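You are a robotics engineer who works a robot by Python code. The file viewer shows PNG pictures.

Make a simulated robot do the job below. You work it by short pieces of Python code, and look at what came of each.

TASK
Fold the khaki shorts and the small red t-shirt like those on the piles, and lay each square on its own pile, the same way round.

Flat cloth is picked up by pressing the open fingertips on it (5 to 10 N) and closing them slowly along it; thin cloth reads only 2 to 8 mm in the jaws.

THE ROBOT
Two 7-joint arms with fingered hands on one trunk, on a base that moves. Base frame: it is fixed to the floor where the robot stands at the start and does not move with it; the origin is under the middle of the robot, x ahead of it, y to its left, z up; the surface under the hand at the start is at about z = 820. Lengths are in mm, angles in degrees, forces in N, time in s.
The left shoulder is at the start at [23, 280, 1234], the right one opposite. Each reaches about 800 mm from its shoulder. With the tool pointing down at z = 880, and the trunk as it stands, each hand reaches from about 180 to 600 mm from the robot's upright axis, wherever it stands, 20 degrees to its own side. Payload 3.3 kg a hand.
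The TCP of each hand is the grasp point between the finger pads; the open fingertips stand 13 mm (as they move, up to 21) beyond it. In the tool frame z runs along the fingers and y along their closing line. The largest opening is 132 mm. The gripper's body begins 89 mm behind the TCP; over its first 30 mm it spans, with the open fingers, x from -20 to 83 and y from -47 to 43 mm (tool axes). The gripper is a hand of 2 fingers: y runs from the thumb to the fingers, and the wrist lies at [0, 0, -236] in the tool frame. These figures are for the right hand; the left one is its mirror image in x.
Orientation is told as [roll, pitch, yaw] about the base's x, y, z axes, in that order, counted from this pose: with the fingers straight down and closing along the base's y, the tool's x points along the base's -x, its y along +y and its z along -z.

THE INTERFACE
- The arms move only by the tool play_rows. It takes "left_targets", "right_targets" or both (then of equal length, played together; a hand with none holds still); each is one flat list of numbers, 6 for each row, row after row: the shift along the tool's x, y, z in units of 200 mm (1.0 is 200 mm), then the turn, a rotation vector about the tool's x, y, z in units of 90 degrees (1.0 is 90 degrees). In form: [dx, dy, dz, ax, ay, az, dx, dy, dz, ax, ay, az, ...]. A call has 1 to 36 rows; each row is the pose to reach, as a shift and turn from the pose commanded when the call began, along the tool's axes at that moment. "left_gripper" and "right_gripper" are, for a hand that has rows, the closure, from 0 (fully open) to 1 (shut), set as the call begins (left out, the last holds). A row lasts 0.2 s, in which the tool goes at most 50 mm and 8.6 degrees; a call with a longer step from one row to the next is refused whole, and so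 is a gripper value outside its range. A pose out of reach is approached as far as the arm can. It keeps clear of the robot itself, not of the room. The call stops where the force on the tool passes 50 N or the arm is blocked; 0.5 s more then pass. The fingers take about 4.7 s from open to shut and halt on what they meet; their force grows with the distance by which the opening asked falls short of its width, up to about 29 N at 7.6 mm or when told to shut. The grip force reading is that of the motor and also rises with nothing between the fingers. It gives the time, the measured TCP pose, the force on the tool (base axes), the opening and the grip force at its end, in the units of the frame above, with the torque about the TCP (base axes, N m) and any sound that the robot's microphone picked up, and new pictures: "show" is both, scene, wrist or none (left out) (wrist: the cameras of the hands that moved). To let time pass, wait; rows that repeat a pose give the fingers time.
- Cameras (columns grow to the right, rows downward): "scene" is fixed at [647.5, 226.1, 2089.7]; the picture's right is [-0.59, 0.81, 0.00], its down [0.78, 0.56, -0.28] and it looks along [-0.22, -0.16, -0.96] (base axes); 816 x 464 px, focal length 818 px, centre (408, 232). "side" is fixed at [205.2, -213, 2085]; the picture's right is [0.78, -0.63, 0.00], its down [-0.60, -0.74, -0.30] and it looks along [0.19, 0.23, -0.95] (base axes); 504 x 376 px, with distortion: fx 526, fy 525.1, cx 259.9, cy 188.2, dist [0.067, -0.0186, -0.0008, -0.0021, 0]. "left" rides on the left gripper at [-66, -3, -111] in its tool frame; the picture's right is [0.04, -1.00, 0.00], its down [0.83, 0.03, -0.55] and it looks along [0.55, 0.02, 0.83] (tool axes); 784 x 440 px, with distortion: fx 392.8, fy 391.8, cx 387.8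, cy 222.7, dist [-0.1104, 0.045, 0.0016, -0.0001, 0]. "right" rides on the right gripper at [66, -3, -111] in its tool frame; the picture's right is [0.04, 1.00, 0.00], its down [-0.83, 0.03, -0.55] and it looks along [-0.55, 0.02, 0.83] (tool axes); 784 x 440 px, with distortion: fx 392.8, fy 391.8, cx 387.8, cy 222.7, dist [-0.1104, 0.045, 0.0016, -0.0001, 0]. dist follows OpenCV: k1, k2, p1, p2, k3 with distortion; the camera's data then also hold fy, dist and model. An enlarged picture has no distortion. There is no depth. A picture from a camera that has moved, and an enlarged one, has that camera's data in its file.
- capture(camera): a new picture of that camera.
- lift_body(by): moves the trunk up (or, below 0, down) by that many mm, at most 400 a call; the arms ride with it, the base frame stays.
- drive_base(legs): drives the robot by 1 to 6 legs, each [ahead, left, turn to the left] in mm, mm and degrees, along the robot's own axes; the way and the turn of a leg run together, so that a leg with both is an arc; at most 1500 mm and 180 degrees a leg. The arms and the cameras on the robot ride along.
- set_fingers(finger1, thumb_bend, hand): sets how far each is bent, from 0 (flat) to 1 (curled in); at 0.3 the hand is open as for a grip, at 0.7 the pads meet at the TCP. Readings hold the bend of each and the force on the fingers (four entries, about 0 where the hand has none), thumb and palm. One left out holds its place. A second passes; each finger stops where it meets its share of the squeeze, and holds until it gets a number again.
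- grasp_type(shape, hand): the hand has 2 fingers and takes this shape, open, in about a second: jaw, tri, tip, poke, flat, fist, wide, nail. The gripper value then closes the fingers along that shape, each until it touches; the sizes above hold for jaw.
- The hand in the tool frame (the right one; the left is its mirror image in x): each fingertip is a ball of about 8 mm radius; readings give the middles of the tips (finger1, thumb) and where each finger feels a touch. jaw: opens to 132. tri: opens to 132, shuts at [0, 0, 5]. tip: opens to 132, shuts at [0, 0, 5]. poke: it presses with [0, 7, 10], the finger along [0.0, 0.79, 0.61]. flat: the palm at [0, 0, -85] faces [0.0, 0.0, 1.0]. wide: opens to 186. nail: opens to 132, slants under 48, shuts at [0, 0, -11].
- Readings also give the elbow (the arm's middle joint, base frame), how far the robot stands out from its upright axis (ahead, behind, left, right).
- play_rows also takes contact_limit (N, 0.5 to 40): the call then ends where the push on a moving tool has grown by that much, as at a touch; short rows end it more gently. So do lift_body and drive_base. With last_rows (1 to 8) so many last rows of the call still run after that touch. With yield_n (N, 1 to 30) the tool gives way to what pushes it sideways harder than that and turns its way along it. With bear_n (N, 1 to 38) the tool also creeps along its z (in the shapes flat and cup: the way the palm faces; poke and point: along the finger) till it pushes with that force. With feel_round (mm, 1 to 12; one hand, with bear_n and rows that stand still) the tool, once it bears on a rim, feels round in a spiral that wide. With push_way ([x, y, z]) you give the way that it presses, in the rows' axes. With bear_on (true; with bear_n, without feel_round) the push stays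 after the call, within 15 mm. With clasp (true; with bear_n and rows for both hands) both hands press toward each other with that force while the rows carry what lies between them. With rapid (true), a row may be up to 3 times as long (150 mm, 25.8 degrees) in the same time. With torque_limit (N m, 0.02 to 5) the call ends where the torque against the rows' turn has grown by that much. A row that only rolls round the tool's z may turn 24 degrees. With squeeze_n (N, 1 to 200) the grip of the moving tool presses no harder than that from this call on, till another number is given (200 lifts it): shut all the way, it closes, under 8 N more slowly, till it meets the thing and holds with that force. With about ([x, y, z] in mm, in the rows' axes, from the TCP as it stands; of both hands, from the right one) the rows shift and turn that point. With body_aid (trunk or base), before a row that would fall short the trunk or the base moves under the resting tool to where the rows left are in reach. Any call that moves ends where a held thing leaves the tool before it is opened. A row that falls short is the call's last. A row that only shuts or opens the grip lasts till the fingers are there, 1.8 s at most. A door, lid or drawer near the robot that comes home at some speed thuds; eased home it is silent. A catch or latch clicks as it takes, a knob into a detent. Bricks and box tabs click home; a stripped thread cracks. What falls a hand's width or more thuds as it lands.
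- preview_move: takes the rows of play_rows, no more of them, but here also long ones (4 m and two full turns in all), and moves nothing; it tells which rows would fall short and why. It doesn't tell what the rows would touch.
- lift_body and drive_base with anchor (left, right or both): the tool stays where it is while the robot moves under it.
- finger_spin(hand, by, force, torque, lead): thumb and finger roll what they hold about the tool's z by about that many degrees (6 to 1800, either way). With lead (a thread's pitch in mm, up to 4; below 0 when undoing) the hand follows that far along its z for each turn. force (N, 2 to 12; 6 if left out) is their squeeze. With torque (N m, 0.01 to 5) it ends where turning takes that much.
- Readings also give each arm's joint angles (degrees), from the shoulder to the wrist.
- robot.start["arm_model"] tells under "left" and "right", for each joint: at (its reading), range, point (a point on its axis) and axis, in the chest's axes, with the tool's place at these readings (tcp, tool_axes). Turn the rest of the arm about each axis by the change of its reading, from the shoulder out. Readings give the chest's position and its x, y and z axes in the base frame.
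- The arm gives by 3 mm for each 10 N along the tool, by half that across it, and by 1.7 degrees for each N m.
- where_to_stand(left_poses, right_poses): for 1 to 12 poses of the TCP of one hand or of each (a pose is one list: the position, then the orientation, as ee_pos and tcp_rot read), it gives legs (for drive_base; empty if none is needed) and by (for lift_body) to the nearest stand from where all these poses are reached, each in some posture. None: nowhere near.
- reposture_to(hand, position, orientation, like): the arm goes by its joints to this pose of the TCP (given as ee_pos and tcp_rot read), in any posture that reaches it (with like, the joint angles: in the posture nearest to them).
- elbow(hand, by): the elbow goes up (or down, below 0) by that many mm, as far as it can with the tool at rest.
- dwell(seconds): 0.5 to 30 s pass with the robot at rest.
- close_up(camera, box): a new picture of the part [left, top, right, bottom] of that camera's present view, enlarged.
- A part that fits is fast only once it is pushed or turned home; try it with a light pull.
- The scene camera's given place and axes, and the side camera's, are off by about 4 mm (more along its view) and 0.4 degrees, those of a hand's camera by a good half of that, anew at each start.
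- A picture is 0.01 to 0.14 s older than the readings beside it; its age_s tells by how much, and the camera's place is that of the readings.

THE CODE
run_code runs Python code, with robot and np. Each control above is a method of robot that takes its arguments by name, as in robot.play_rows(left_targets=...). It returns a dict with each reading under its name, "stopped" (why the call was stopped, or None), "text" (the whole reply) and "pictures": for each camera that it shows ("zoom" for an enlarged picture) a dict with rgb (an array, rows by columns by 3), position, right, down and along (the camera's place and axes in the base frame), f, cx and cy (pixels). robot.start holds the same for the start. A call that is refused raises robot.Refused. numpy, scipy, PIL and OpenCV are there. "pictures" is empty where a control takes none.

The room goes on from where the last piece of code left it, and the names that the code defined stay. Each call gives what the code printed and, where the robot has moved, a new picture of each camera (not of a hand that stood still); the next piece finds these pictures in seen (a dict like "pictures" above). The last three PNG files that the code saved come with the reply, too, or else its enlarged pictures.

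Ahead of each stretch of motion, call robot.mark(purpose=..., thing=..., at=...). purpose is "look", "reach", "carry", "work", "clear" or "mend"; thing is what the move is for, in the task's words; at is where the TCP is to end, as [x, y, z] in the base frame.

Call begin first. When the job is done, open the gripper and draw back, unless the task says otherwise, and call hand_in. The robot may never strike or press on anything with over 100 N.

Request:
begin()

```text
The code runs in /workdir/runs/start0.
time_s: 0.0
left_ee_pos: [426.6, 365.7, 1111.6]
left_tcp_rot: [-0.1, 0.0, 0.0]
left_contact_force: [0.0, 0.0, 0.0]
left_torque: [0.0, 0.0, 0.0]
left_finger_gap: 132.0
left_finger_force: 0.1
left_shape: jaw
left_bend: [0.3, 0.3]
left_finger forces: [0.1, 0.0, 0.0, 0.0, 0.1, 0.1]
left_fingertips: [[-0.4, 74.2, 4.4], [-0.1, -75.5, 5.3]]
left_joint angles: [139.5, 30.7, -137.8, 83.1, -77.9, 41.8, -140.6]
left_elbow: [211.0, 412.0, 1415.0]
right_ee_pos: [283.8, 17.1, 1144.8]
right_tcp_rot: [-0.1, 0.1, 0.0]
right_contact_force: [0.0, 0.0, 0.0]
right_torque: [0.0, 0.0, 0.0]
right_finger_gap: 132.0
right_finger_force: 0.1
right_shape: jaw
right_bend: [0.3, 0.3]
right_finger forces: [0.0, 0.0, 0.1, 0.0, 0.1, 0.0]
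right_fingertips: [[-0.2, 74.1, 4.4], [0.2, -73.0, 5.2]]
right_joint angles: [142.2, -11.3, -99.5, 87.6, -69.5, 50.6, 104.2]
right_elbow: [202.0, -196.0, 1450.0]
trunk travel left (down, up): [-515.0, 245.0]
robot x, y, heading: [0.4, -1.1, 0.2]
stands out: [520.0, 280.0, 490.0, 340.0]
chest position: [7.7, 2.1, 1233.6]
chest axes: [[0.9998, 0.0, -0.0199], [0.0, 1.0, -0.0017], [0.0199, 0.0017, 0.9998]]
at 0 s; pictures: scene, right, left, side
```

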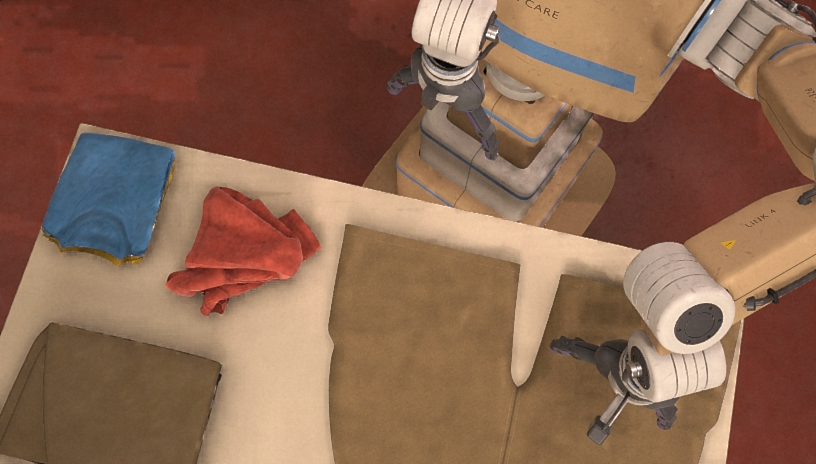

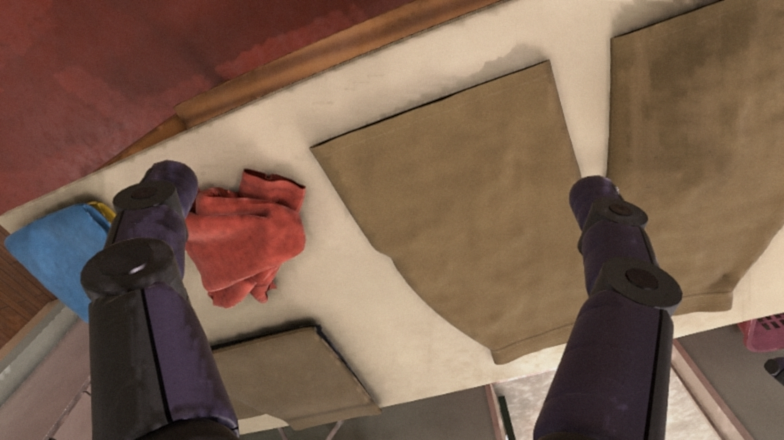

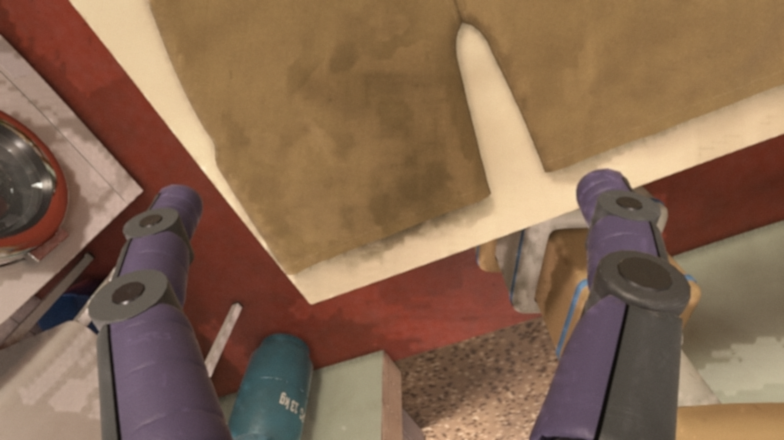

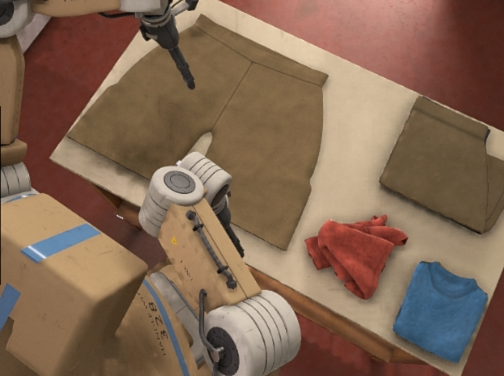

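```python
import numpy as np, cv2
from PIL import Image
print(robot.start.keys())
for k,v in robot.start['pictures'].items():
    print(k,{a:b for a,b in v.items() if a!='rgb'})
z=robot.close_up(camera='side',box=[360,70,504,250]); Image.fromarray(z['pictures']['zoom']['rgb']).save('a.png')
print({a:b for a,b in z['pictures']['zoom'].items() if a!='rgb'}, z['pictures']['zoom']['rgb'].shape)
z=robot.close_up(camera='scene',box=[20,110,200,280]); Image.fromarray(z['pictures']['zoom']['rgb']).save('b.png')
z=robot.close_up(camera='scene',box=[150,170,340,330]); Image.fromarray(z['pictures']['zoom']['rgb']).save('c.png')
```

```text
dict_keys(['stopped', 'text', 'time_s', 'left_ee_pos', 'left_tcp_rot', 'left_contact_force', 'left_torque', 'left_finger_gap', 'left_finger_force', 'left_shape', 'left_bend', 'left_finger forces', 'left_fingertips', 'left_joint angles', 'left_elbow', 'right_ee_pos', 'right_tcp_rot', 'right_contact_force', 'right_torque', 'right_finger_gap', 'right_finger_force', 'right_shape', 'right_bend', 'right_finger forces', 'right_fingertips', 'right_joint angles', 'right_elbow', 'trunk travel left (down, up)', 'robot x, y, heading', 'stands out', 'chest position', 'chest axes', 'pictures', 'arm_model'])
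scene {'position': array([ 647.5,  226.1, 2089.7]), 'right': array([-0.5869,  0.8097,  0.    ]), 'down': array([ 0.7784,  0.5643, -0.2751]), 'along': array([-0.2227, -0.1614, -0.9614]), 'f': 818.3, 'cx': 408.0, 'cy': 232.0, 'age_s': 0.111}
right {'position': array([ 217.4,   13.9, 1256. ]), 'right': array([-0.0422,  0.9992, -0.0019]), 'down': array([0.8328, 0.0362, 0.5523]), 'along': array([ 0.5519,  0.0218, -0.8336]), 'f': 392.8, 'cx': 387.8, 'cy': 222.7, 'fy': 391.8, 'dist': array([-1.104e-01,  4.500e-02,  1.600e-03, -1.000e-04,  0.000e+00]), 'model': 'radial', 'age_s': 0.026}
left {'position': array([ 493.4,  364.3, 1222.5]), 'right': array([-0.0393, -0.9992,  0.0018]), 'down': array([-0.8326,  0.0337,  0.553 ]), 'along': array([-0.5526,  0.0203, -0.8333]), 'f': 392.8, 'cx': 387.8, 'cy': 222.7, 'fy': 391.8, 'dist': array([-1.104e-01,  4.500e-02,  1.600e-03, -1.000e-04,  0.000e+00]), 'model': 'radial', 'age_s': 0.027}
side {'position': array([ 205.2, -213. , 2085. ]), 'right': array([ 0.7805, -0.6251,  0.    ]), 'down': array([-0.5962, -0.7444, -0.3005]), 'along': array([ 0.1879,  0.2346, -0.9538]), 'f': 526.0, 'cx': 259.9, 'cy': 188.2, 'fy': 525.1, 'dist': array([ 0.067 , -0.0186, -0.0008, -0.0021,  0.    ]), 'model': 'radial', 'age_s': 0.088}
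{'position': array([ 205.2, -213. , 2085. ]), 'right': array([ 0.7805, -0.6251,  0.    ]), 'down': array([-0.5962, -0.7444, -0.3005]), 'along': array([ 0.1879,  0.2346, -0.9538]), 'f': 1102.5, 'cx': -30.4, 'cy': 246.8, 'age_s': 0.088} (376, 504, 3)
at 0 s; pictures: a.png, b.png, c.png
```

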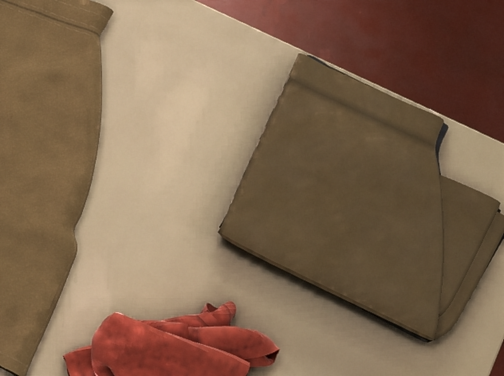

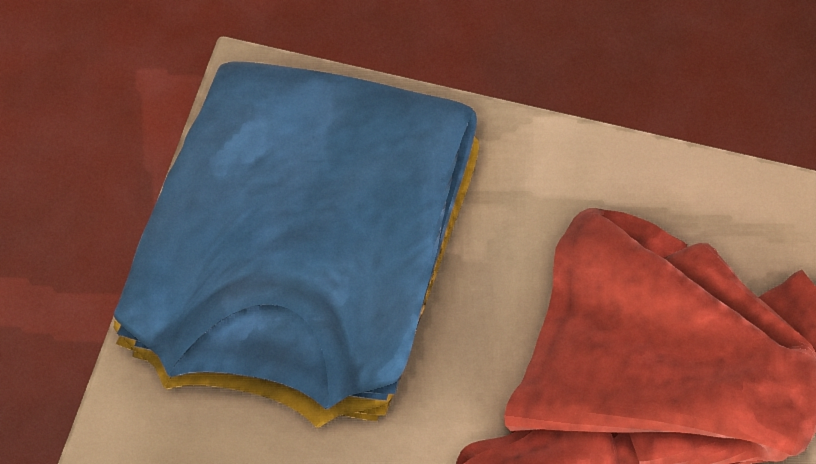

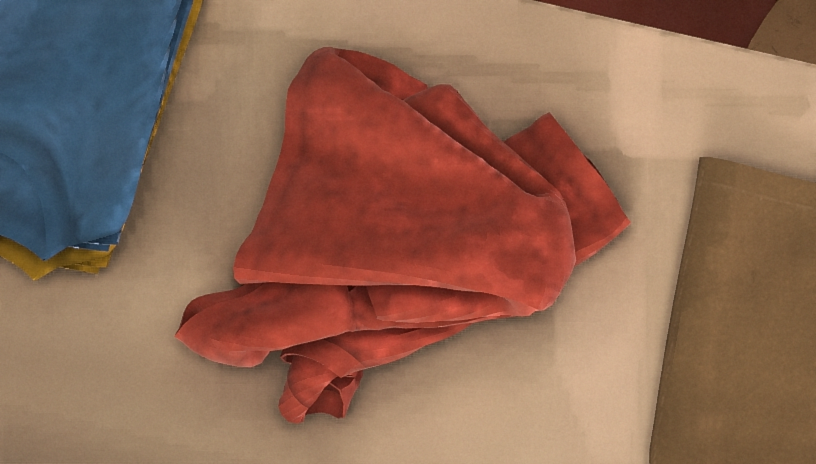

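```python
from scipy.spatial.transform import Rotation as Rot, Slerp
from PIL import ImageDraw
def proj(c,P):
    P=np.asarray(P,float); d=P-np.array(c['position'])
    z=d@np.array(c['along']); x=d@np.array(c['right'])/z; y=d@np.array(c['down'])/z
    if c.get('dist') is not None:
        k1,k2,p1,p2,k3=c['dist']; r2=x*x+y*y; g=1+k1*r2+k2*r2*r2+k3*r2**3
        x,y=x*g+2*p1*x*y+p2*(r2+2*x*x), y*g+p1*(r2+2*y*y)+2*p2*x*y
    u=c['f']*x+c['cx']; v=c.get('fy',c['f'])*y+c['cy']
    u=np.where(z>0,u,-1e4)
    return np.stack([u,v],-1)
def ray(c,u,v):
    x=(u-c['cx'])/c['f']; y=(v-c['cy'])/c.get('fy',c['f'])
    if c.get('dist') is not None:
        p=cv2.undistortPointsIter(np.array([[[x,y]]],float),np.eye(3),np.array(c['dist'],float),None,None,(3,50,1e-9))[0,0]; x,y=p
    d=np.array(c['along'])+x*np.array(c['right'])+y*np.array(c['down']); return d/np.linalg.norm(d)
def hit(c,u,v,z=820):
    d=ray(c,u,v); p=np.array(c['position']); return p+d*(z-p[2])/d[2]
def tri(obs):
    A=np.zeros((3,3));b=np.zeros(3)
    for c,u,v in obs:
        d=ray(c,u,v);M=np.eye(3)-np.outer(d,d);A+=M;b+=M@np.array(c['position'])
    X=np.linalg.solve(A,b); return X,[np.round(proj(c,X)-[u,v],1) for c,u,v in obs]
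S=robot.start['pictures']
sc=S['scene'];sd=S['side']
print([hit(sc,*p).round() for p in [(81,124),(365,189),(620,246),(743,320),(730,462),(0,345)]])
print([hit(sd,*p).round() for p in [(50,158),(400,362),(215,0),(500,129),(470,372)]])
print(tri([(sc,345,224),(sd,286,250),(S['right'],310,148)]))
print(tri([(sc,520,264),(S['right'],549,60),(S['left'],546,171)]))
print(tri([(sc,561,274),(S['right'],611,39),(S['left'],491,195)]))
print(tri([(sd,50,158),(S['left'],311,303)]))
```

```text
[array([ 523., -542.,  820.]), array([335., -87., 820.]), array([172., 302., 820.]), array([162., 522., 820.]), array([360., 612., 820.]), array([ 873., -393.,  820.])]
[array([ 89., 493., 820.]), array([ 444., -423.,  820.]), array([704., 611., 820.]), array([1039., -165.,  820.]), array([ 552., -534.,  820.])]
(array([402.42764851, -70.29999366, 830.36278389]), [array([3.1, 0.8]), array([0.8, 1.7]), array([-0.2,  3. ])])
(array([289.90668835, 189.08045957, 818.34460972]), [array([ 0.6, -0.4]), array([-1. ,  1.1]), array([-0.6,  0.1])])
(array([263.52670095, 250.82538242, 820.27341095]), [array([ 1.2, -1.6]), array([-0.4,  1.4]), array([-0.1, -1.7])])
(array([ 89.69970837, 492.0424079 , 818.65352455]), [array([0.7, 0.5]), array([-1.2,  0.7])])
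at 0 s; pictures: none, as the robot has not moved
```

```python
TH=np.radians(22.7)
RT=np.array([[np.cos(TH),-np.sin(TH),0],[np.sin(TH),np.cos(TH),0],[0,0,1]])
def B(u,v,z=820): return RT@np.array([u,v,z],float)
def T(p): return RT.T@np.array(p,float)
def ortho(cs,u0=230,u1=930,v0=-760,v1=480,s=1.0,z=820,grid=100,name=None):
    if isinstance(cs,dict): cs=[cs]
    W=int((v1-v0)*s);H=int((u1-u0)*s)
    vv,uu=np.meshgrid(v1-(np.arange(W)+.5)/s,u1-(np.arange(H)+.5)/s)
    P=np.stack([uu,vv,np.full_like(uu,z)],-1)@RT.T
    out=np.zeros((H,W,3),np.uint8)
    for c in cs:
        q=proj(c,P).astype(np.float32)
        im=cv2.remap(np.ascontiguousarray(c['rgb']),q[...,0],q[...,1],cv2.INTER_CUBIC)
        h,w=c['rgb'].shape[:2]
        d=P-np.array(c['position']); cz=(d@np.array(c['along']))/np.linalg.norm(d,axis=-1)
        m=(q[...,0]>=0)&(q[...,0]<w-1)&(q[...,1]>=0)&(q[...,1]<h-1)&(cz>0.55)
        out[m]=im[m]
    I=Image.fromarray(out)
    if grid:
        D=ImageDraw.Draw(I,'RGBA')
        for u in range(int(np.ceil(u0/grid)*grid),int(u1),grid):
            y=(u1-u)*s; D.line([(0,y),(W,y)],fill=(255,255,255,60)); D.text((2,y),str(u),fill=(255,255,0))
        for v in range(int(np.ceil(v0/grid)*grid),int(v1),grid):
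            x=(v1-v)*s; D.line([(x,0),(x,H)],fill=(255,255,255,60)); D.text((x+2,2),str(v),fill=(255,255,0))
    if name: I.save(name)
    return I
def zooms(cam,nx,ny,box=None):
    h,w=S[cam]['rgb'].shape[:2]
    l,t,r,b=box or (0,0,w,h)
    out=[]
    for i in range(nx):
        for j in range(ny):
            dx=(r-l)/nx;dy=(b-t)/ny
            bx=[max(0,l+i*dx-6),max(0,t+j*dy-6),min(w,l+(i+1)*dx+6),min(h,t+(j+1)*dy+6)]
            out.append(robot.close_up(camera=cam,box=[int(x) for x in bx])['pictures']['zoom'])
    return out
Zsd=zooms('side',3,3); Zsc=zooms('scene',3,3,(0,100,816,464))
ortho([sd]+Zsd,name='a.png'); ortho([sc]+Zsc,name='b.png'); ortho([S['right'],S['left']],name='c.png')
```

```text
at 0 s; pictures: a.png, b.png, c.png
```

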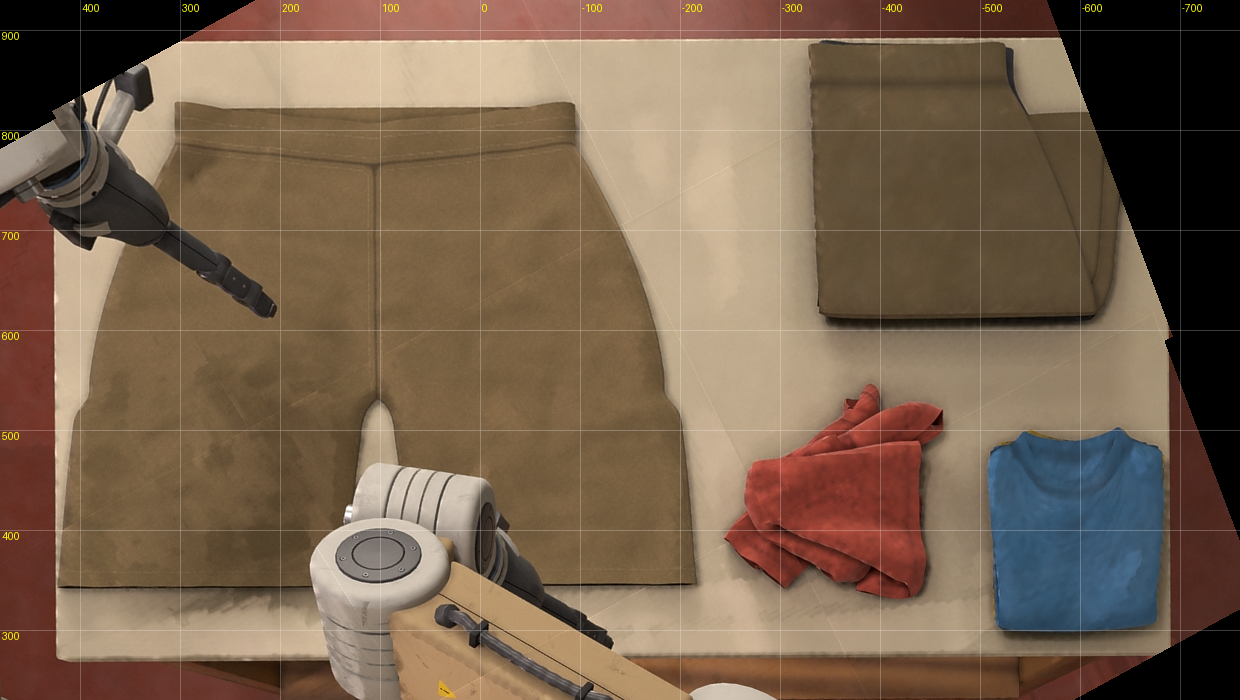

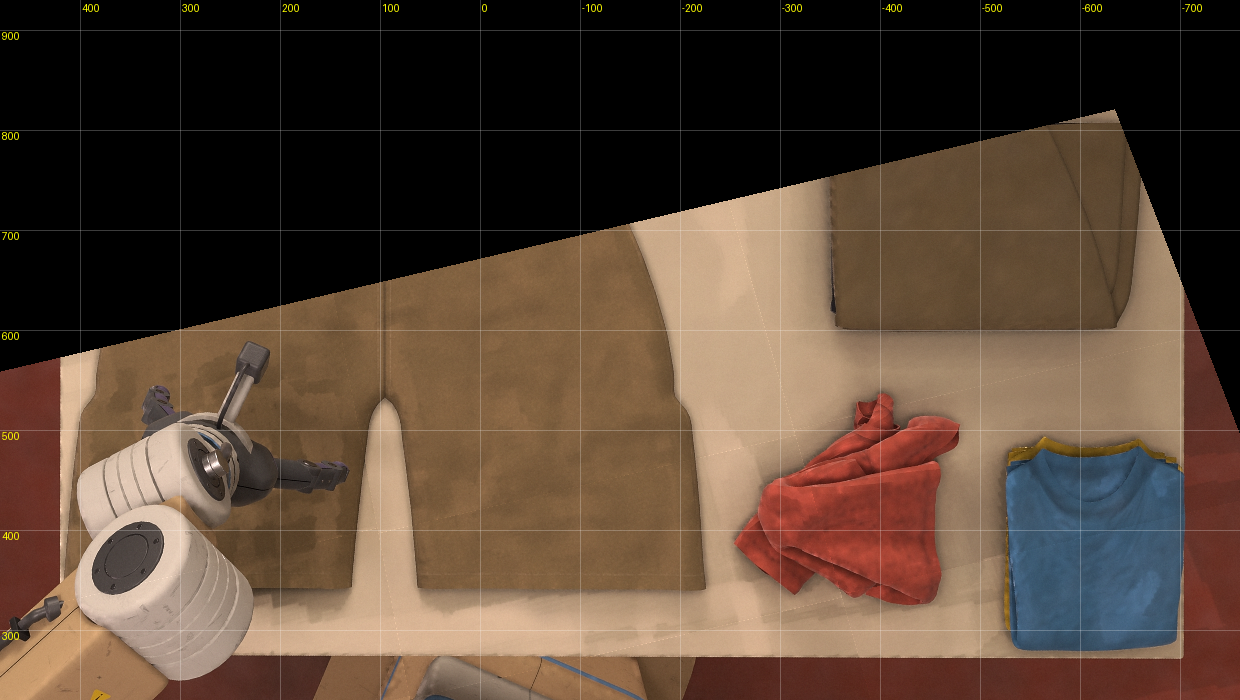

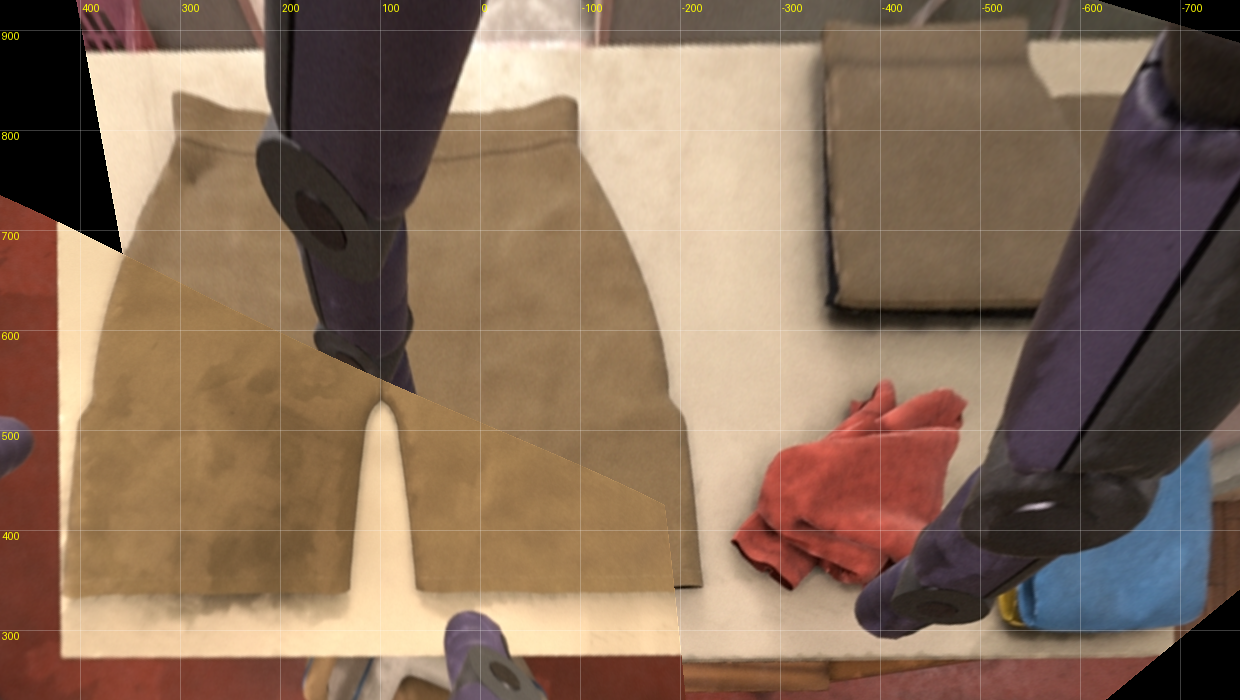

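```python
def cu(cam,box,name=None,gain=1.0,scale=1):
    c=robot.close_up(camera=cam,box=box)['pictures']['zoom']
    if name:
        im=np.clip(c['rgb'].astype(float)*gain,0,255).astype(np.uint8)
        I=Image.fromarray(im)
        if scale!=1: I=I.resize((int(I.width*scale),int(I.height*scale)),Image.LANCZOS)
        I.save(name)
    return c
z1=cu('side',[375,85,504,240],'a.png',1.6,2)
z2=cu('scene',[0,310,240,464],'b.png',1.6,1.3)
z3=cu('right',[200,300,400,440],'c.png',1.4,1.3)
```

```text
at 0 s; pictures: a.png, b.png, c.png
```

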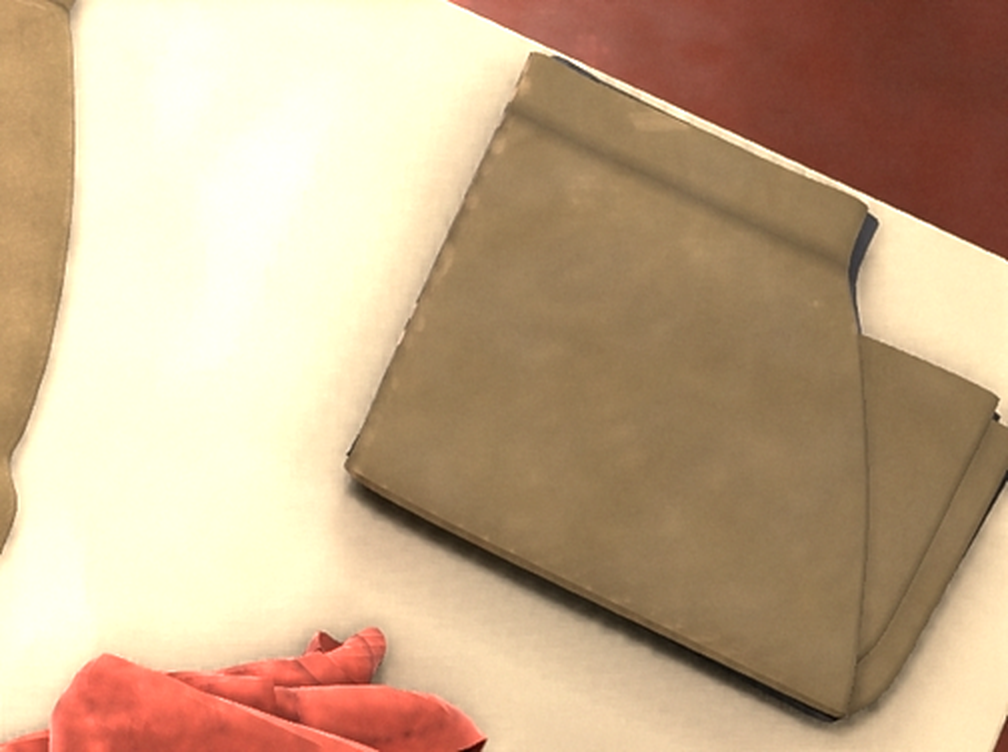

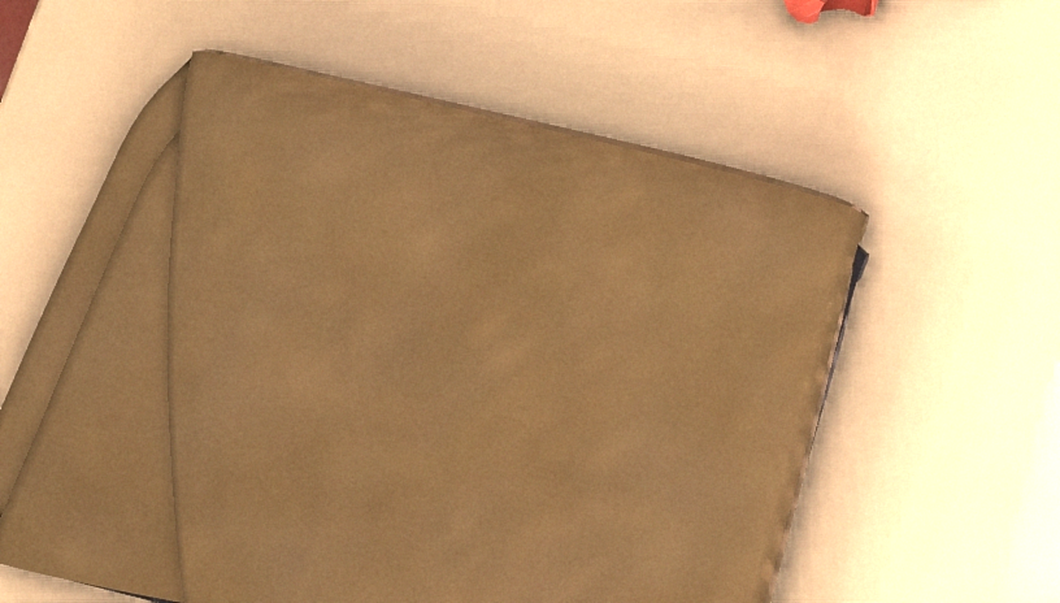

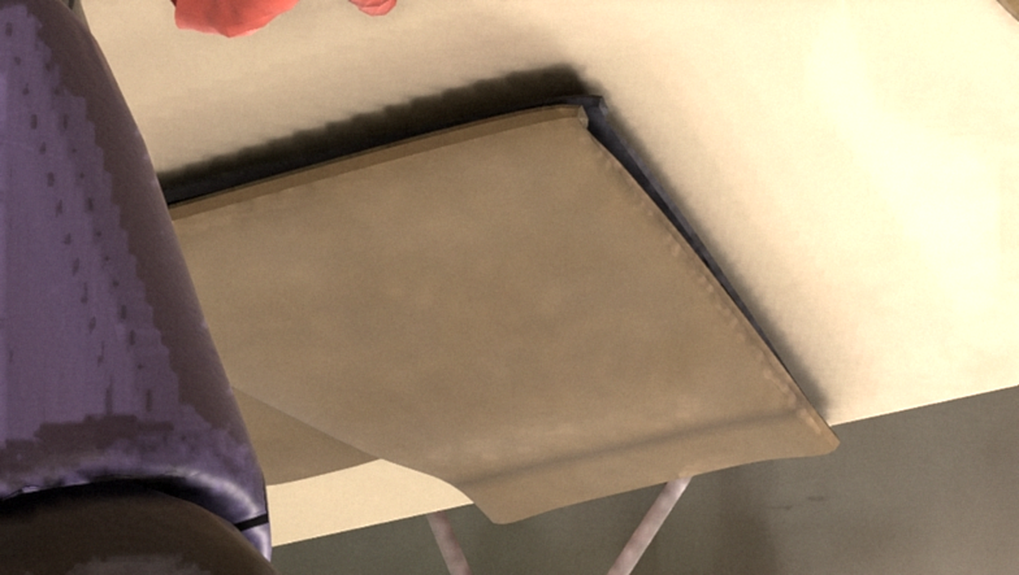

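```python
z4=cu('side',[385,255,495,370],'a.png',1.5,2)
z5=cu('scene',[35,195,175,275],'b.png',1.5,1.4)
z6=cu('scene',[90,130,200,240],'c.png',1.5,1.4)
```

```text
at 0 s; pictures: a.png, b.png, c.png
```

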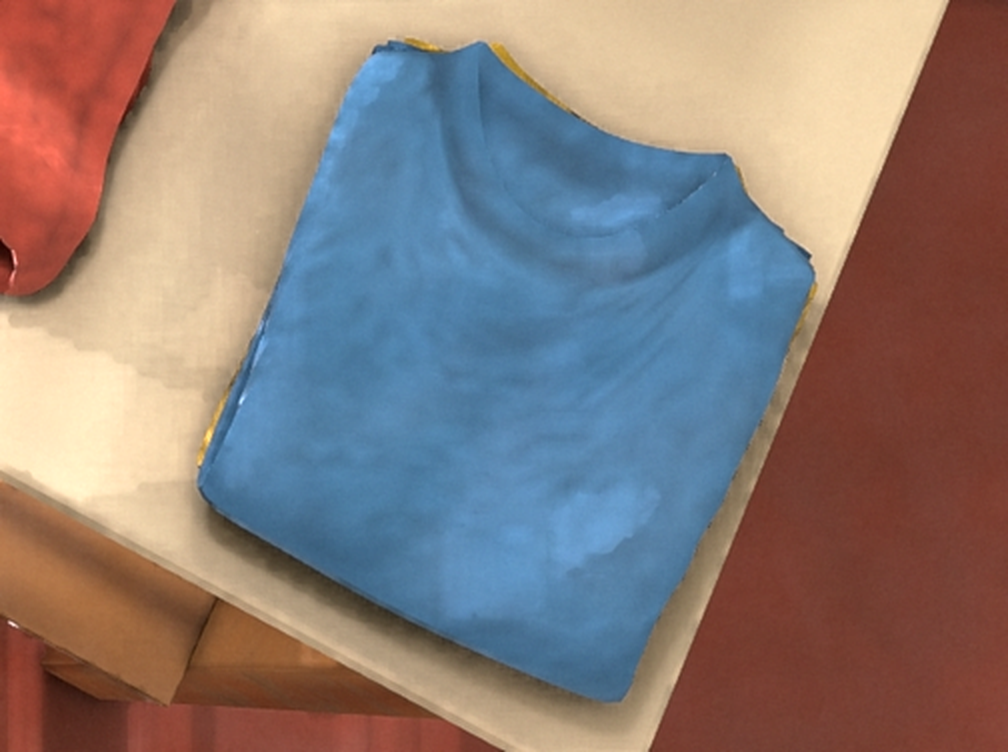

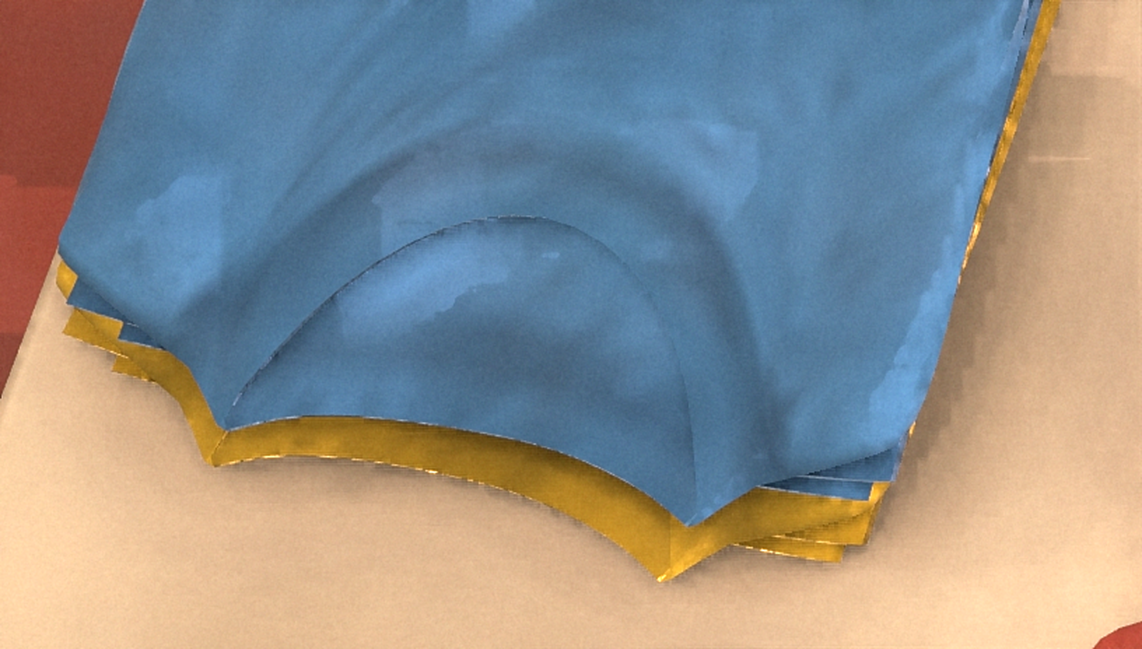

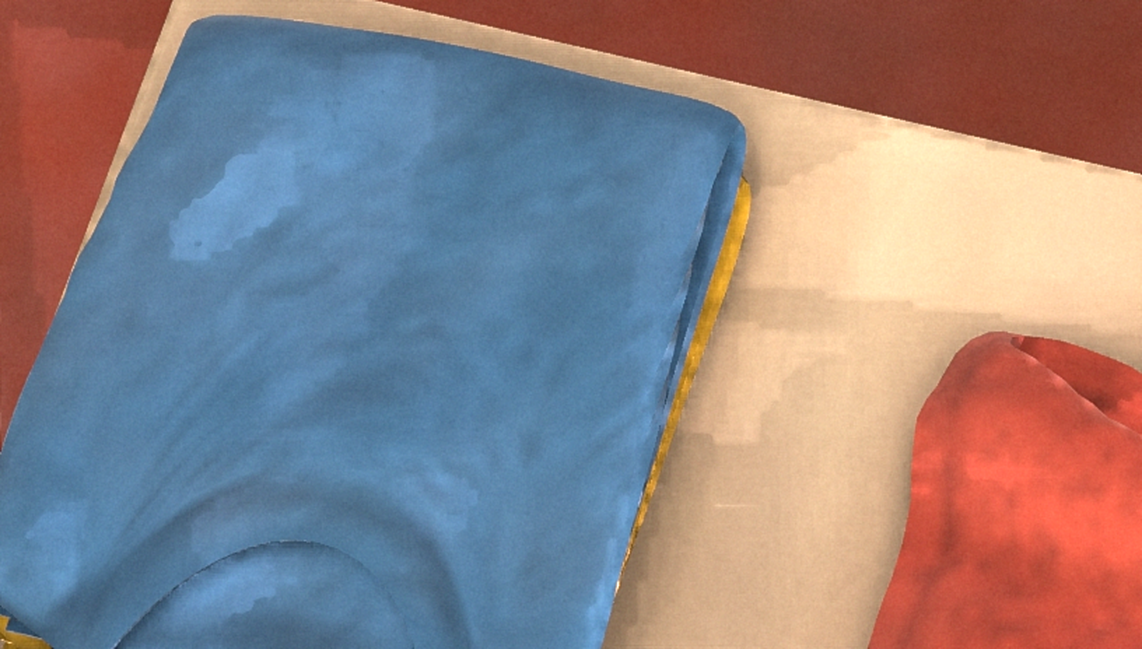

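```python
import json
am=robot.start['arm_model']
print(am)
print(robot.start['text'])
def Rrpy(rpy):
    R0=np.diag([-1.,1,-1])
    return Rot.from_euler('xyz',rpy,degrees=True).as_matrix()@R0
def rpy(R):
    return Rot.from_matrix(R@np.diag([-1.,1,-1])).as_euler('xyz',degrees=True)
for U in (600,700,780,830):
    for pitch in (0,-25):
        R=RT@Rrpy([0,pitch,0])
        print(U,pitch,robot.where_to_stand(left_poses=[list(B(U,250,835))+list(rpy(R))])['text'])
```

```text
{'left': {'at': [139.47, 30.67, -137.79, 83.11, -77.88, 41.79, -140.55], 'range': [[-66.0, 170.0], [-23.0, 147.0], [-147.0, 147.0], [2.0, 144.0], [-84.0, 84.0], [-115.0, 115.0], [-172.0, 172.0]], 'point': [[15.8, 212.0, 1.3], [15.8, 278.1, 1.4], [64.4, 322.6, 58.7], [200.1, 410.0, 186.4], [380.9, 324.8, 178.1], [412.0, 361.3, 126.1], [413.3, 361.5, 71.1]], 'axis': [[0.0, -1.0, -0.0017], [-0.7623, -0.0011, 0.6472], [-0.5567, -0.5089, -0.6566], [0.2677, 0.6383, -0.7217], [-0.4582, -0.5746, -0.6781], [-0.7724, 0.6349, -0.016], [-0.0225, -0.0022, 0.9997]], 'slides': [False, False, False, False, False, False, False], 'tcp': [417.4, 361.9, -110.2], 'tool_axes': [[-0.9997, -0.0006, -0.0225], [-0.0006, 1.0, 0.0022], [0.0225, 0.0022, -0.9997]]}, 'right': {'at': [142.2, -11.29, -99.46, 87.64, -69.48, 50.65, 104.24], 'range': [[-66.0, 170.0], [-23.0, 147.0], [-147.0, 147.0], [2.0, 144.0], [-84.0, 84.0], [-115.0, 115.0], [-172.0, 172.0]], 'point': [[15.8, -216.3, 0.5], [15.8, -282.3, 0.4], [68.0, -265.3, 68.3], [190.4, -198.3, 219.6], [214.6, -0.9, 198.5], [268.6, 12.7, 154.8], [269.9, 12.8, 99.8]], 'axis': [[0.0, -1.0, -0.0017], [0.7922, 0.0011, -0.6102], [0.5984, 0.1945, 0.7772], [-0.8011, 0.1602, 0.5767], [0.5974, 0.1544, 0.7869], [-0.2462, 0.9692, -0.0033], [0.022, 0.0022, -0.9998]], 'slides': [False, False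, False, False, False, False, False], 'tcp': [273.8, 13.2, -81.5], 'tool_axes': [[-0.9998, -0.0002, -0.022], [-0.0002, 1.0, 0.0022], [0.022, 0.0022, -0.9998]]}}
time_s: 0.0
left_ee_pos: [426.6, 365.7, 1111.6]
left_tcp_rot: [-0.1, 0.0, 0.0]
left_contact_force: [0.0, 0.0, 0.0]
left_torque: [0.0, 0.0, 0.0]
left_finger_gap: 132.0
left_finger_force: 0.1
left_shape: jaw
left_bend: [0.3, 0.3]
left_finger forces: [0.1, 0.0, 0.0, 0.0, 0.1, 0.1]
left_fingertips: [[-0.4, 74.2, 4.4], [-0.1, -75.5, 5.3]]
left_joint angles: [139.5, 30.7, -137.8, 83.1, -77.9, 41.8, -140.6]
left_elbow: [211.0, 412.0, 1415.0]
right_ee_pos: [283.8, 17.1, 1144.8]
right_tcp_rot: [-0.1, 0.1, 0.0]
right_contact_force: [0.0, 0.0, 0.0]
right_torque: [0.0, 0.0, 0.0]
right_finger_gap: 132.0
right_finger_force: 0.1
right_shape: jaw
right_bend: [0.3, 0.3]
right_finger forces: [0.0, 0.0, 0.1, 0.0, 0.1, 0.0]
right_fingertips: [[-0.2, 74.1, 4.4], [0.2, -73.0, 5.2]]
right_joint angles: [142.2, -11.3, -99.5, 87.6, -69.5, 50.6, 104.2]
right_elbow: [202.0, -196.0, 1450.0]
trunk travel left (down, up): [-515.0, 245.0]
robot x, y, heading: [0.4, -1.1, 0.2]
stands out: [520.0, 280.0, 490.0, 340.0]
chest position: [7.7, 2.1, 1233.6]
chest axes: [[0.9998, 0.0, -0.0199], [0.0, 1.0, -0.0017], [0.0199, 0.0017, 0.9998]]
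600 0 legs: [[0.0, 0.0, -15.0]]
by: 0.0
600 -25 legs: []
by: 0.0
700 0 legs: [[0.0, 75.0, 0.0], [0.0, 0.0, -30.0]]
by: -100.0
700 -25 legs: [[0.0, 0.0, -15.0]]
by: 0.0
780 0 legs: [[0.0, 75.0, 0.0], [0.0, 0.0, -30.0]]
by: -200.0
780 -25 legs: [[0.0, 75.0, 0.0], [0.0, 0.0, -15.0]]
by: -200.0
830 0 legs: [[1050.0, 525.0, 0.0], [0.0, 0.0, 15.0]]
by: 0.0
830 -25 legs: [[0.0, 75.0, 0.0], [0.0, 0.0, -30.0]]
by: -200.0
at 0 s; pictures: scene, side
```

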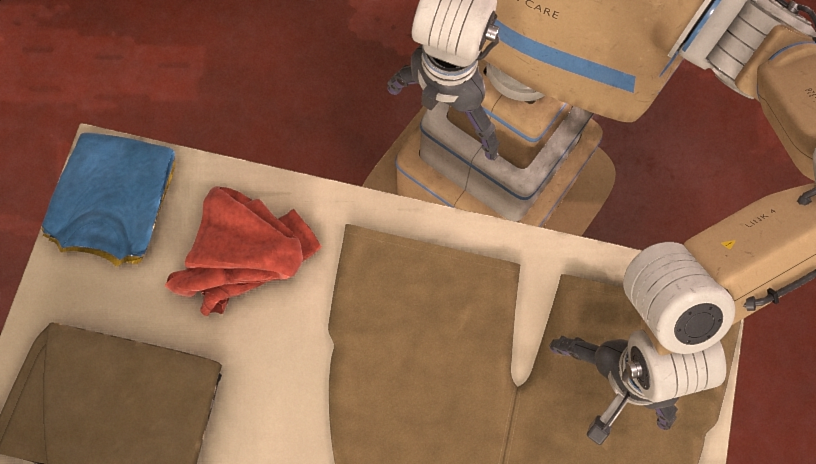

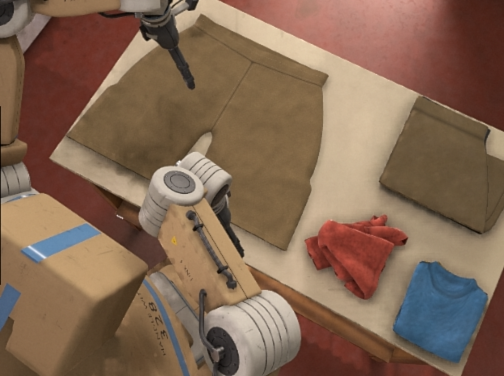

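```python
z1=cu('scene',[340,40,660,260],'a.png',1.3,1.3)
z2=cu('left',[400,130,784,440],'b.png',1.3,1.3)
z3=cu('side',[0,100,260,376],'c.png',1.4,2)
```

```text
at 0 s; pictures: a.png, b.png, c.png
```

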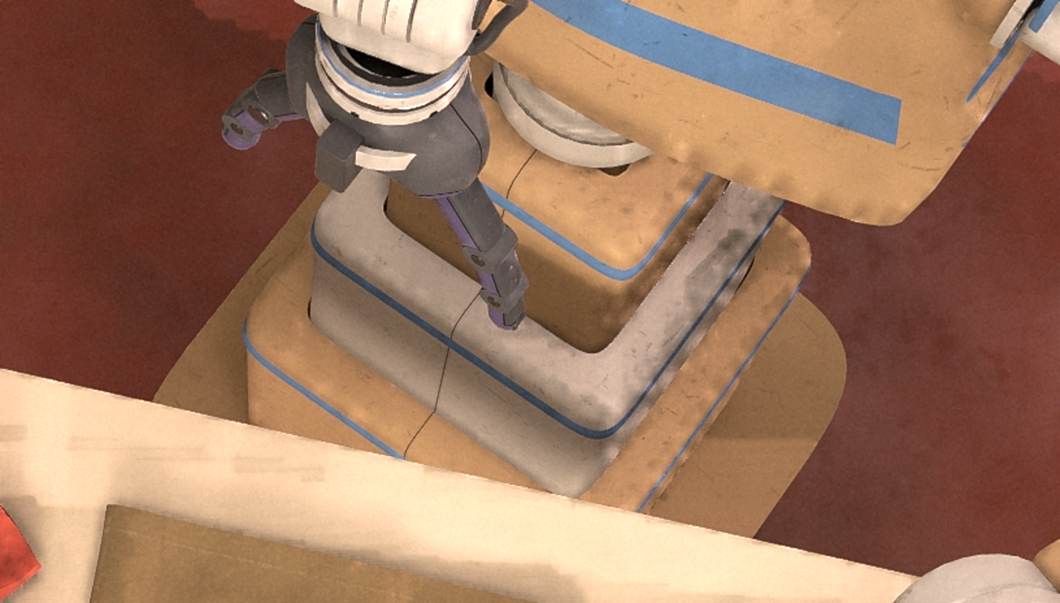

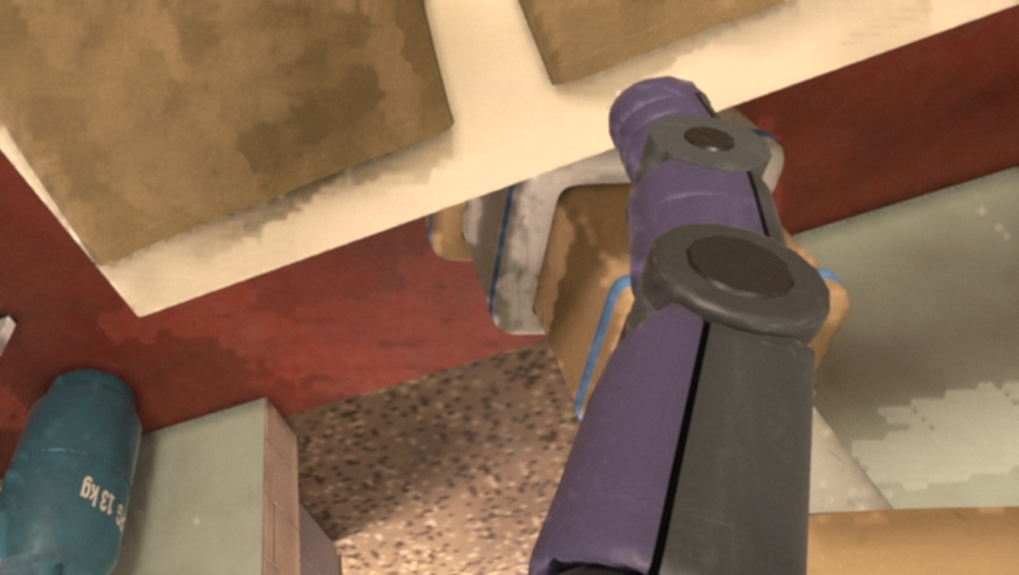

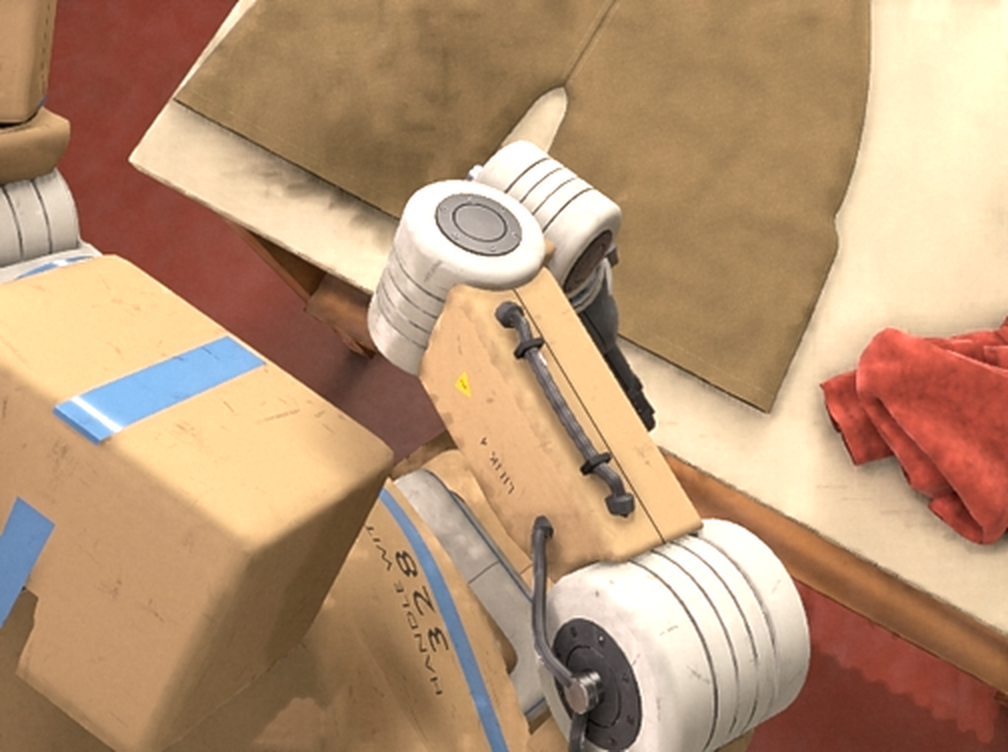

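```python
import time
for z in (100,150,200,250,300):
    print(z,[hit(sc,*p,z=z).round()[:2].tolist() for p in [(615,180),(590,235),(420,110),(366,186),(608,158)]])
def RTt(roll=0,pitch=0,yaw=0): return RT@Rrpy([roll,pitch,yaw])
def pose(u,v,z,R): return [float(x) for x in list(B(u,v,z))+list(rpy(R))]
for U in (560,600,630,660,690,720):
    t=time.time()
    r=robot.where_to_stand(left_poses=[pose(U,250,835,RTt())],right_poses=[pose(U,-250,835,RTt())])
    legs=r.get('legs')
    s=''
    if legs: s=T([legs[0][0],legs[0][1],0]).round()
    print(U,r['text'].replace('\n',' '),s,round(time.time()-t,1))
```

```text
100 [[-239.0, 242.0], [-77.0, 269.0], [-103.0, -279.0], [150.0, -268.0], [-280.0, 195.0]]
150 [[-217.0, 242.0], [-59.0, 268.0], [-85.0, -266.0], [163.0, -255.0], [-257.0, 196.0]]
200 [[-195.0, 241.0], [-40.0, 267.0], [-66.0, -254.0], [175.0, -243.0], [-233.0, 197.0]]
250 [[-172.0, 241.0], [-22.0, 266.0], [-47.0, -241.0], [188.0, -230.0], [-210.0, 198.0]]
300 [[-150.0, 240.0], [-4.0, 265.0], [-28.0, -228.0], [200.0, -218.0], [-187.0, 198.0]]
560 legs: [[75.0, -75.0, 0.0], [0.0, 0.0, 30.0]] by: -200.0 [ 40. -98.   0.] 0.3
600 legs: None by: None  0.2
630 legs: None by: None  0.2
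660 legs: None by: None  0.2
690 legs: None by: None  0.2
720 legs: None by: None  0.3
at 0 s; pictures: scene, side
```

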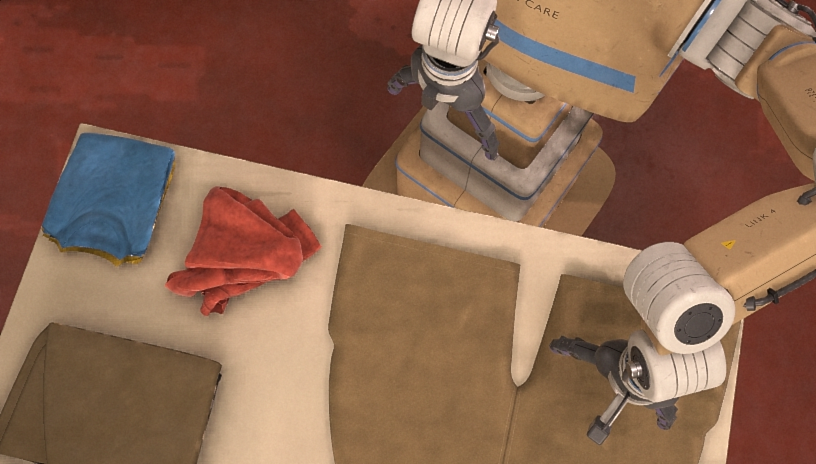

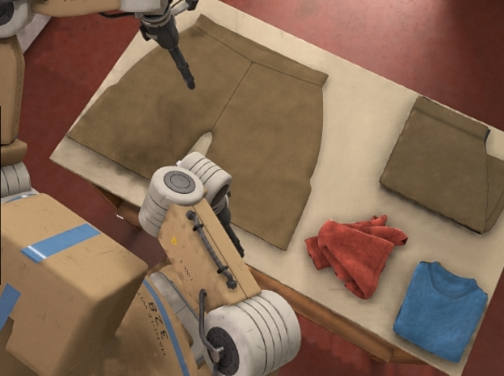

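```python
from scipy.optimize import least_squares
AM={h:{k:np.array(v,float) for k,v in am[h].items()} for h in ('left','right')}
def rod(a,t):
    K=np.array([[0,-a[2],a[1]],[a[2],0,-a[0]],[-a[1],a[0],0]]);return np.eye(3)+np.sin(t)*K+(1-np.cos(t))*K@K
def fk(h,q,full=False):
    m=AM[h];R=np.eye(3);p=np.zeros(3);pts=[];axs=[]
    for i in range(7):
        a=m['axis'][i]/np.linalg.norm(m['axis'][i]);c=m['point'][i]
        pts.append(R@c+p);axs.append(R@a)
        Ri=rod(a,np.radians(q[i]-m['at'][i]))
        p=p+R@(c-Ri@c);R=R@Ri
    P=R@m['tcp']+p;RR=R@m['tool_axes'].T
    return (P,RR,np.array(pts),np.array(axs)) if full else (P,RR)
def ik(h,P,R,q0=None,it=60):
    m=AM[h];q=np.array(m['at'] if q0 is None else q0,float);lo=m['range'][:,0]+2;hi=m['range'][:,1]-2
    for k in range(it):
        p,r,pts,axs=fk(h,q,True)
        e=np.r_[P-p,200*Rot.from_matrix(R@r.T).as_rotvec()]
        if np.linalg.norm(e)<0.3:break
        J=np.vstack([np.cross(axs,p-pts).T,200*axs.T])
        act=np.ones(7,bool)
        for _ in range(3):
            Ja=J*act
            dq=np.degrees(Ja.T@np.linalg.solve(Ja@Ja.T+15**2*np.eye(6),e))
            bad=((q<=lo)&(dq<0))|((q>=hi)&(dq>0))
            if not bad.any():break
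            act&=~bad
        mx=np.abs(dq).max()
        if mx>12:dq*=12/mx
        q=np.clip(q+dq,lo,hi)
    return q,np.linalg.norm(e)
def chest(stand):
    # stand: (U,V,heading rel. table,lift)
    u,v,hd,lf=stand
    Rz=Rot.from_euler('z',hd,degrees=True).as_matrix()
    Rc=Rz@np.array([[0.9998,0,-0.0199],[0,1,-0.0017],[0.0199,0.0017,0.9998]]).T
    return np.array([u,v,0])+Rz@np.array([7.5,3,1233.6+lf]),Rc
def ikT(h,p,R,stand,q0=None,it=60):
    c,Rc=chest(stand); return ik(h,Rc.T@(np.array(p,float)-c),Rc.T@R,q0,it)
q,e=ikT('left',T(robot.start['left_ee_pos']),RT.T@Rrpy([0,0,0]),(0,-1,-22.5,0));print(q.round(),e)
for lf in (0,-100,-150,-200,-250):
  out=[]
  for pit in (0,-20,-35,-50,-65):
    q=None;best=0
    for U in range(400,900,10):
        q,e=ikT('left',[U,200,835],Rrpy([0,pit,0]),(0,0,0,lf),q)
        if e>1:break
        best=U
    out.append(best)
  print(lf,out)
```

```text
[ 139.   30. -138.   81.  -77.   42. -141.] 0.19155016244840795
0 [520, 610, 660, 700, 460]
-100 [530, 630, 690, 0, 750]
-150 [530, 630, 700, 0, 0]
-200 [520, 630, 700, 0, 0]
-250 [510, 620, 690, 0, 0]
at 0 s; pictures: none, as the robot has not moved
```

```python
def wts(L=None,R=None):
    kw={}
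    if L: kw['left_poses']=L
    if R: kw['right_poses']=R
    r=robot.where_to_stand(**kw)
    legs=r.get('legs')
    if legs is None: return None
    x=y=a=0
    for l in legs:
        x+=l[0]*np.cos(np.radians(a))-l[1]*np.sin(np.radians(a)); y+=l[0]*np.sin(np.radians(a))+l[1]*np.cos(np.radians(a)); a+=l[2]
    p=T([x,y,0]); return (round(p[0]),round(p[1]),round(a-22.7),r.get('by'))
def probe(u,v,hd,d=520):
    c,s=np.cos(np.radians(hd)),np.sin(np.radians(hd))
    R=RTt(0,0,hd)
    return wts([pose(u+c*d-s*270,v+s*d+c*270,900,R)],[pose(u+c*d+s*270,v+s*d-c*270,900,R)])
for st in [(40,-450,0),(70,-450,0),(100,-450,0),(130,-450,0),(40,100,0),(70,100,0),(100,100,0),(0,-900,30),(200,-950,60),(400,-950,90),(700,-900,90),(700,-950,90),(700,-1000,90),(700,-1100,90),(1150,-450,180),(1150,0,180),(600,700,-90)]:
    print(st,probe(*st))
```

```text
(40, -450, 0) None
(70, -450, 0) None
(100, -450, 0) None
(130, -450, 0) None
(40, 100, 0) None
(70, 100, 0) None
(100, 100, 0) None
(0, -900, 30) (166, -964, 37, 0.0)
(200, -950, 60) (501, -941, 67, -100.0)
(400, -950, 90) None
(700, -900, 90) None
(700, -950, 90) None
(700, -1000, 90) (668, -930, 67, -100.0)
(700, -1100, 90) (668, -930, 67, 0.0)
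(1150, -450, 180) None
(1150, 0, 180) None
(600, 700, -90) (595, 645, -83, -100.0)
at 0 s; pictures: scene, side
```

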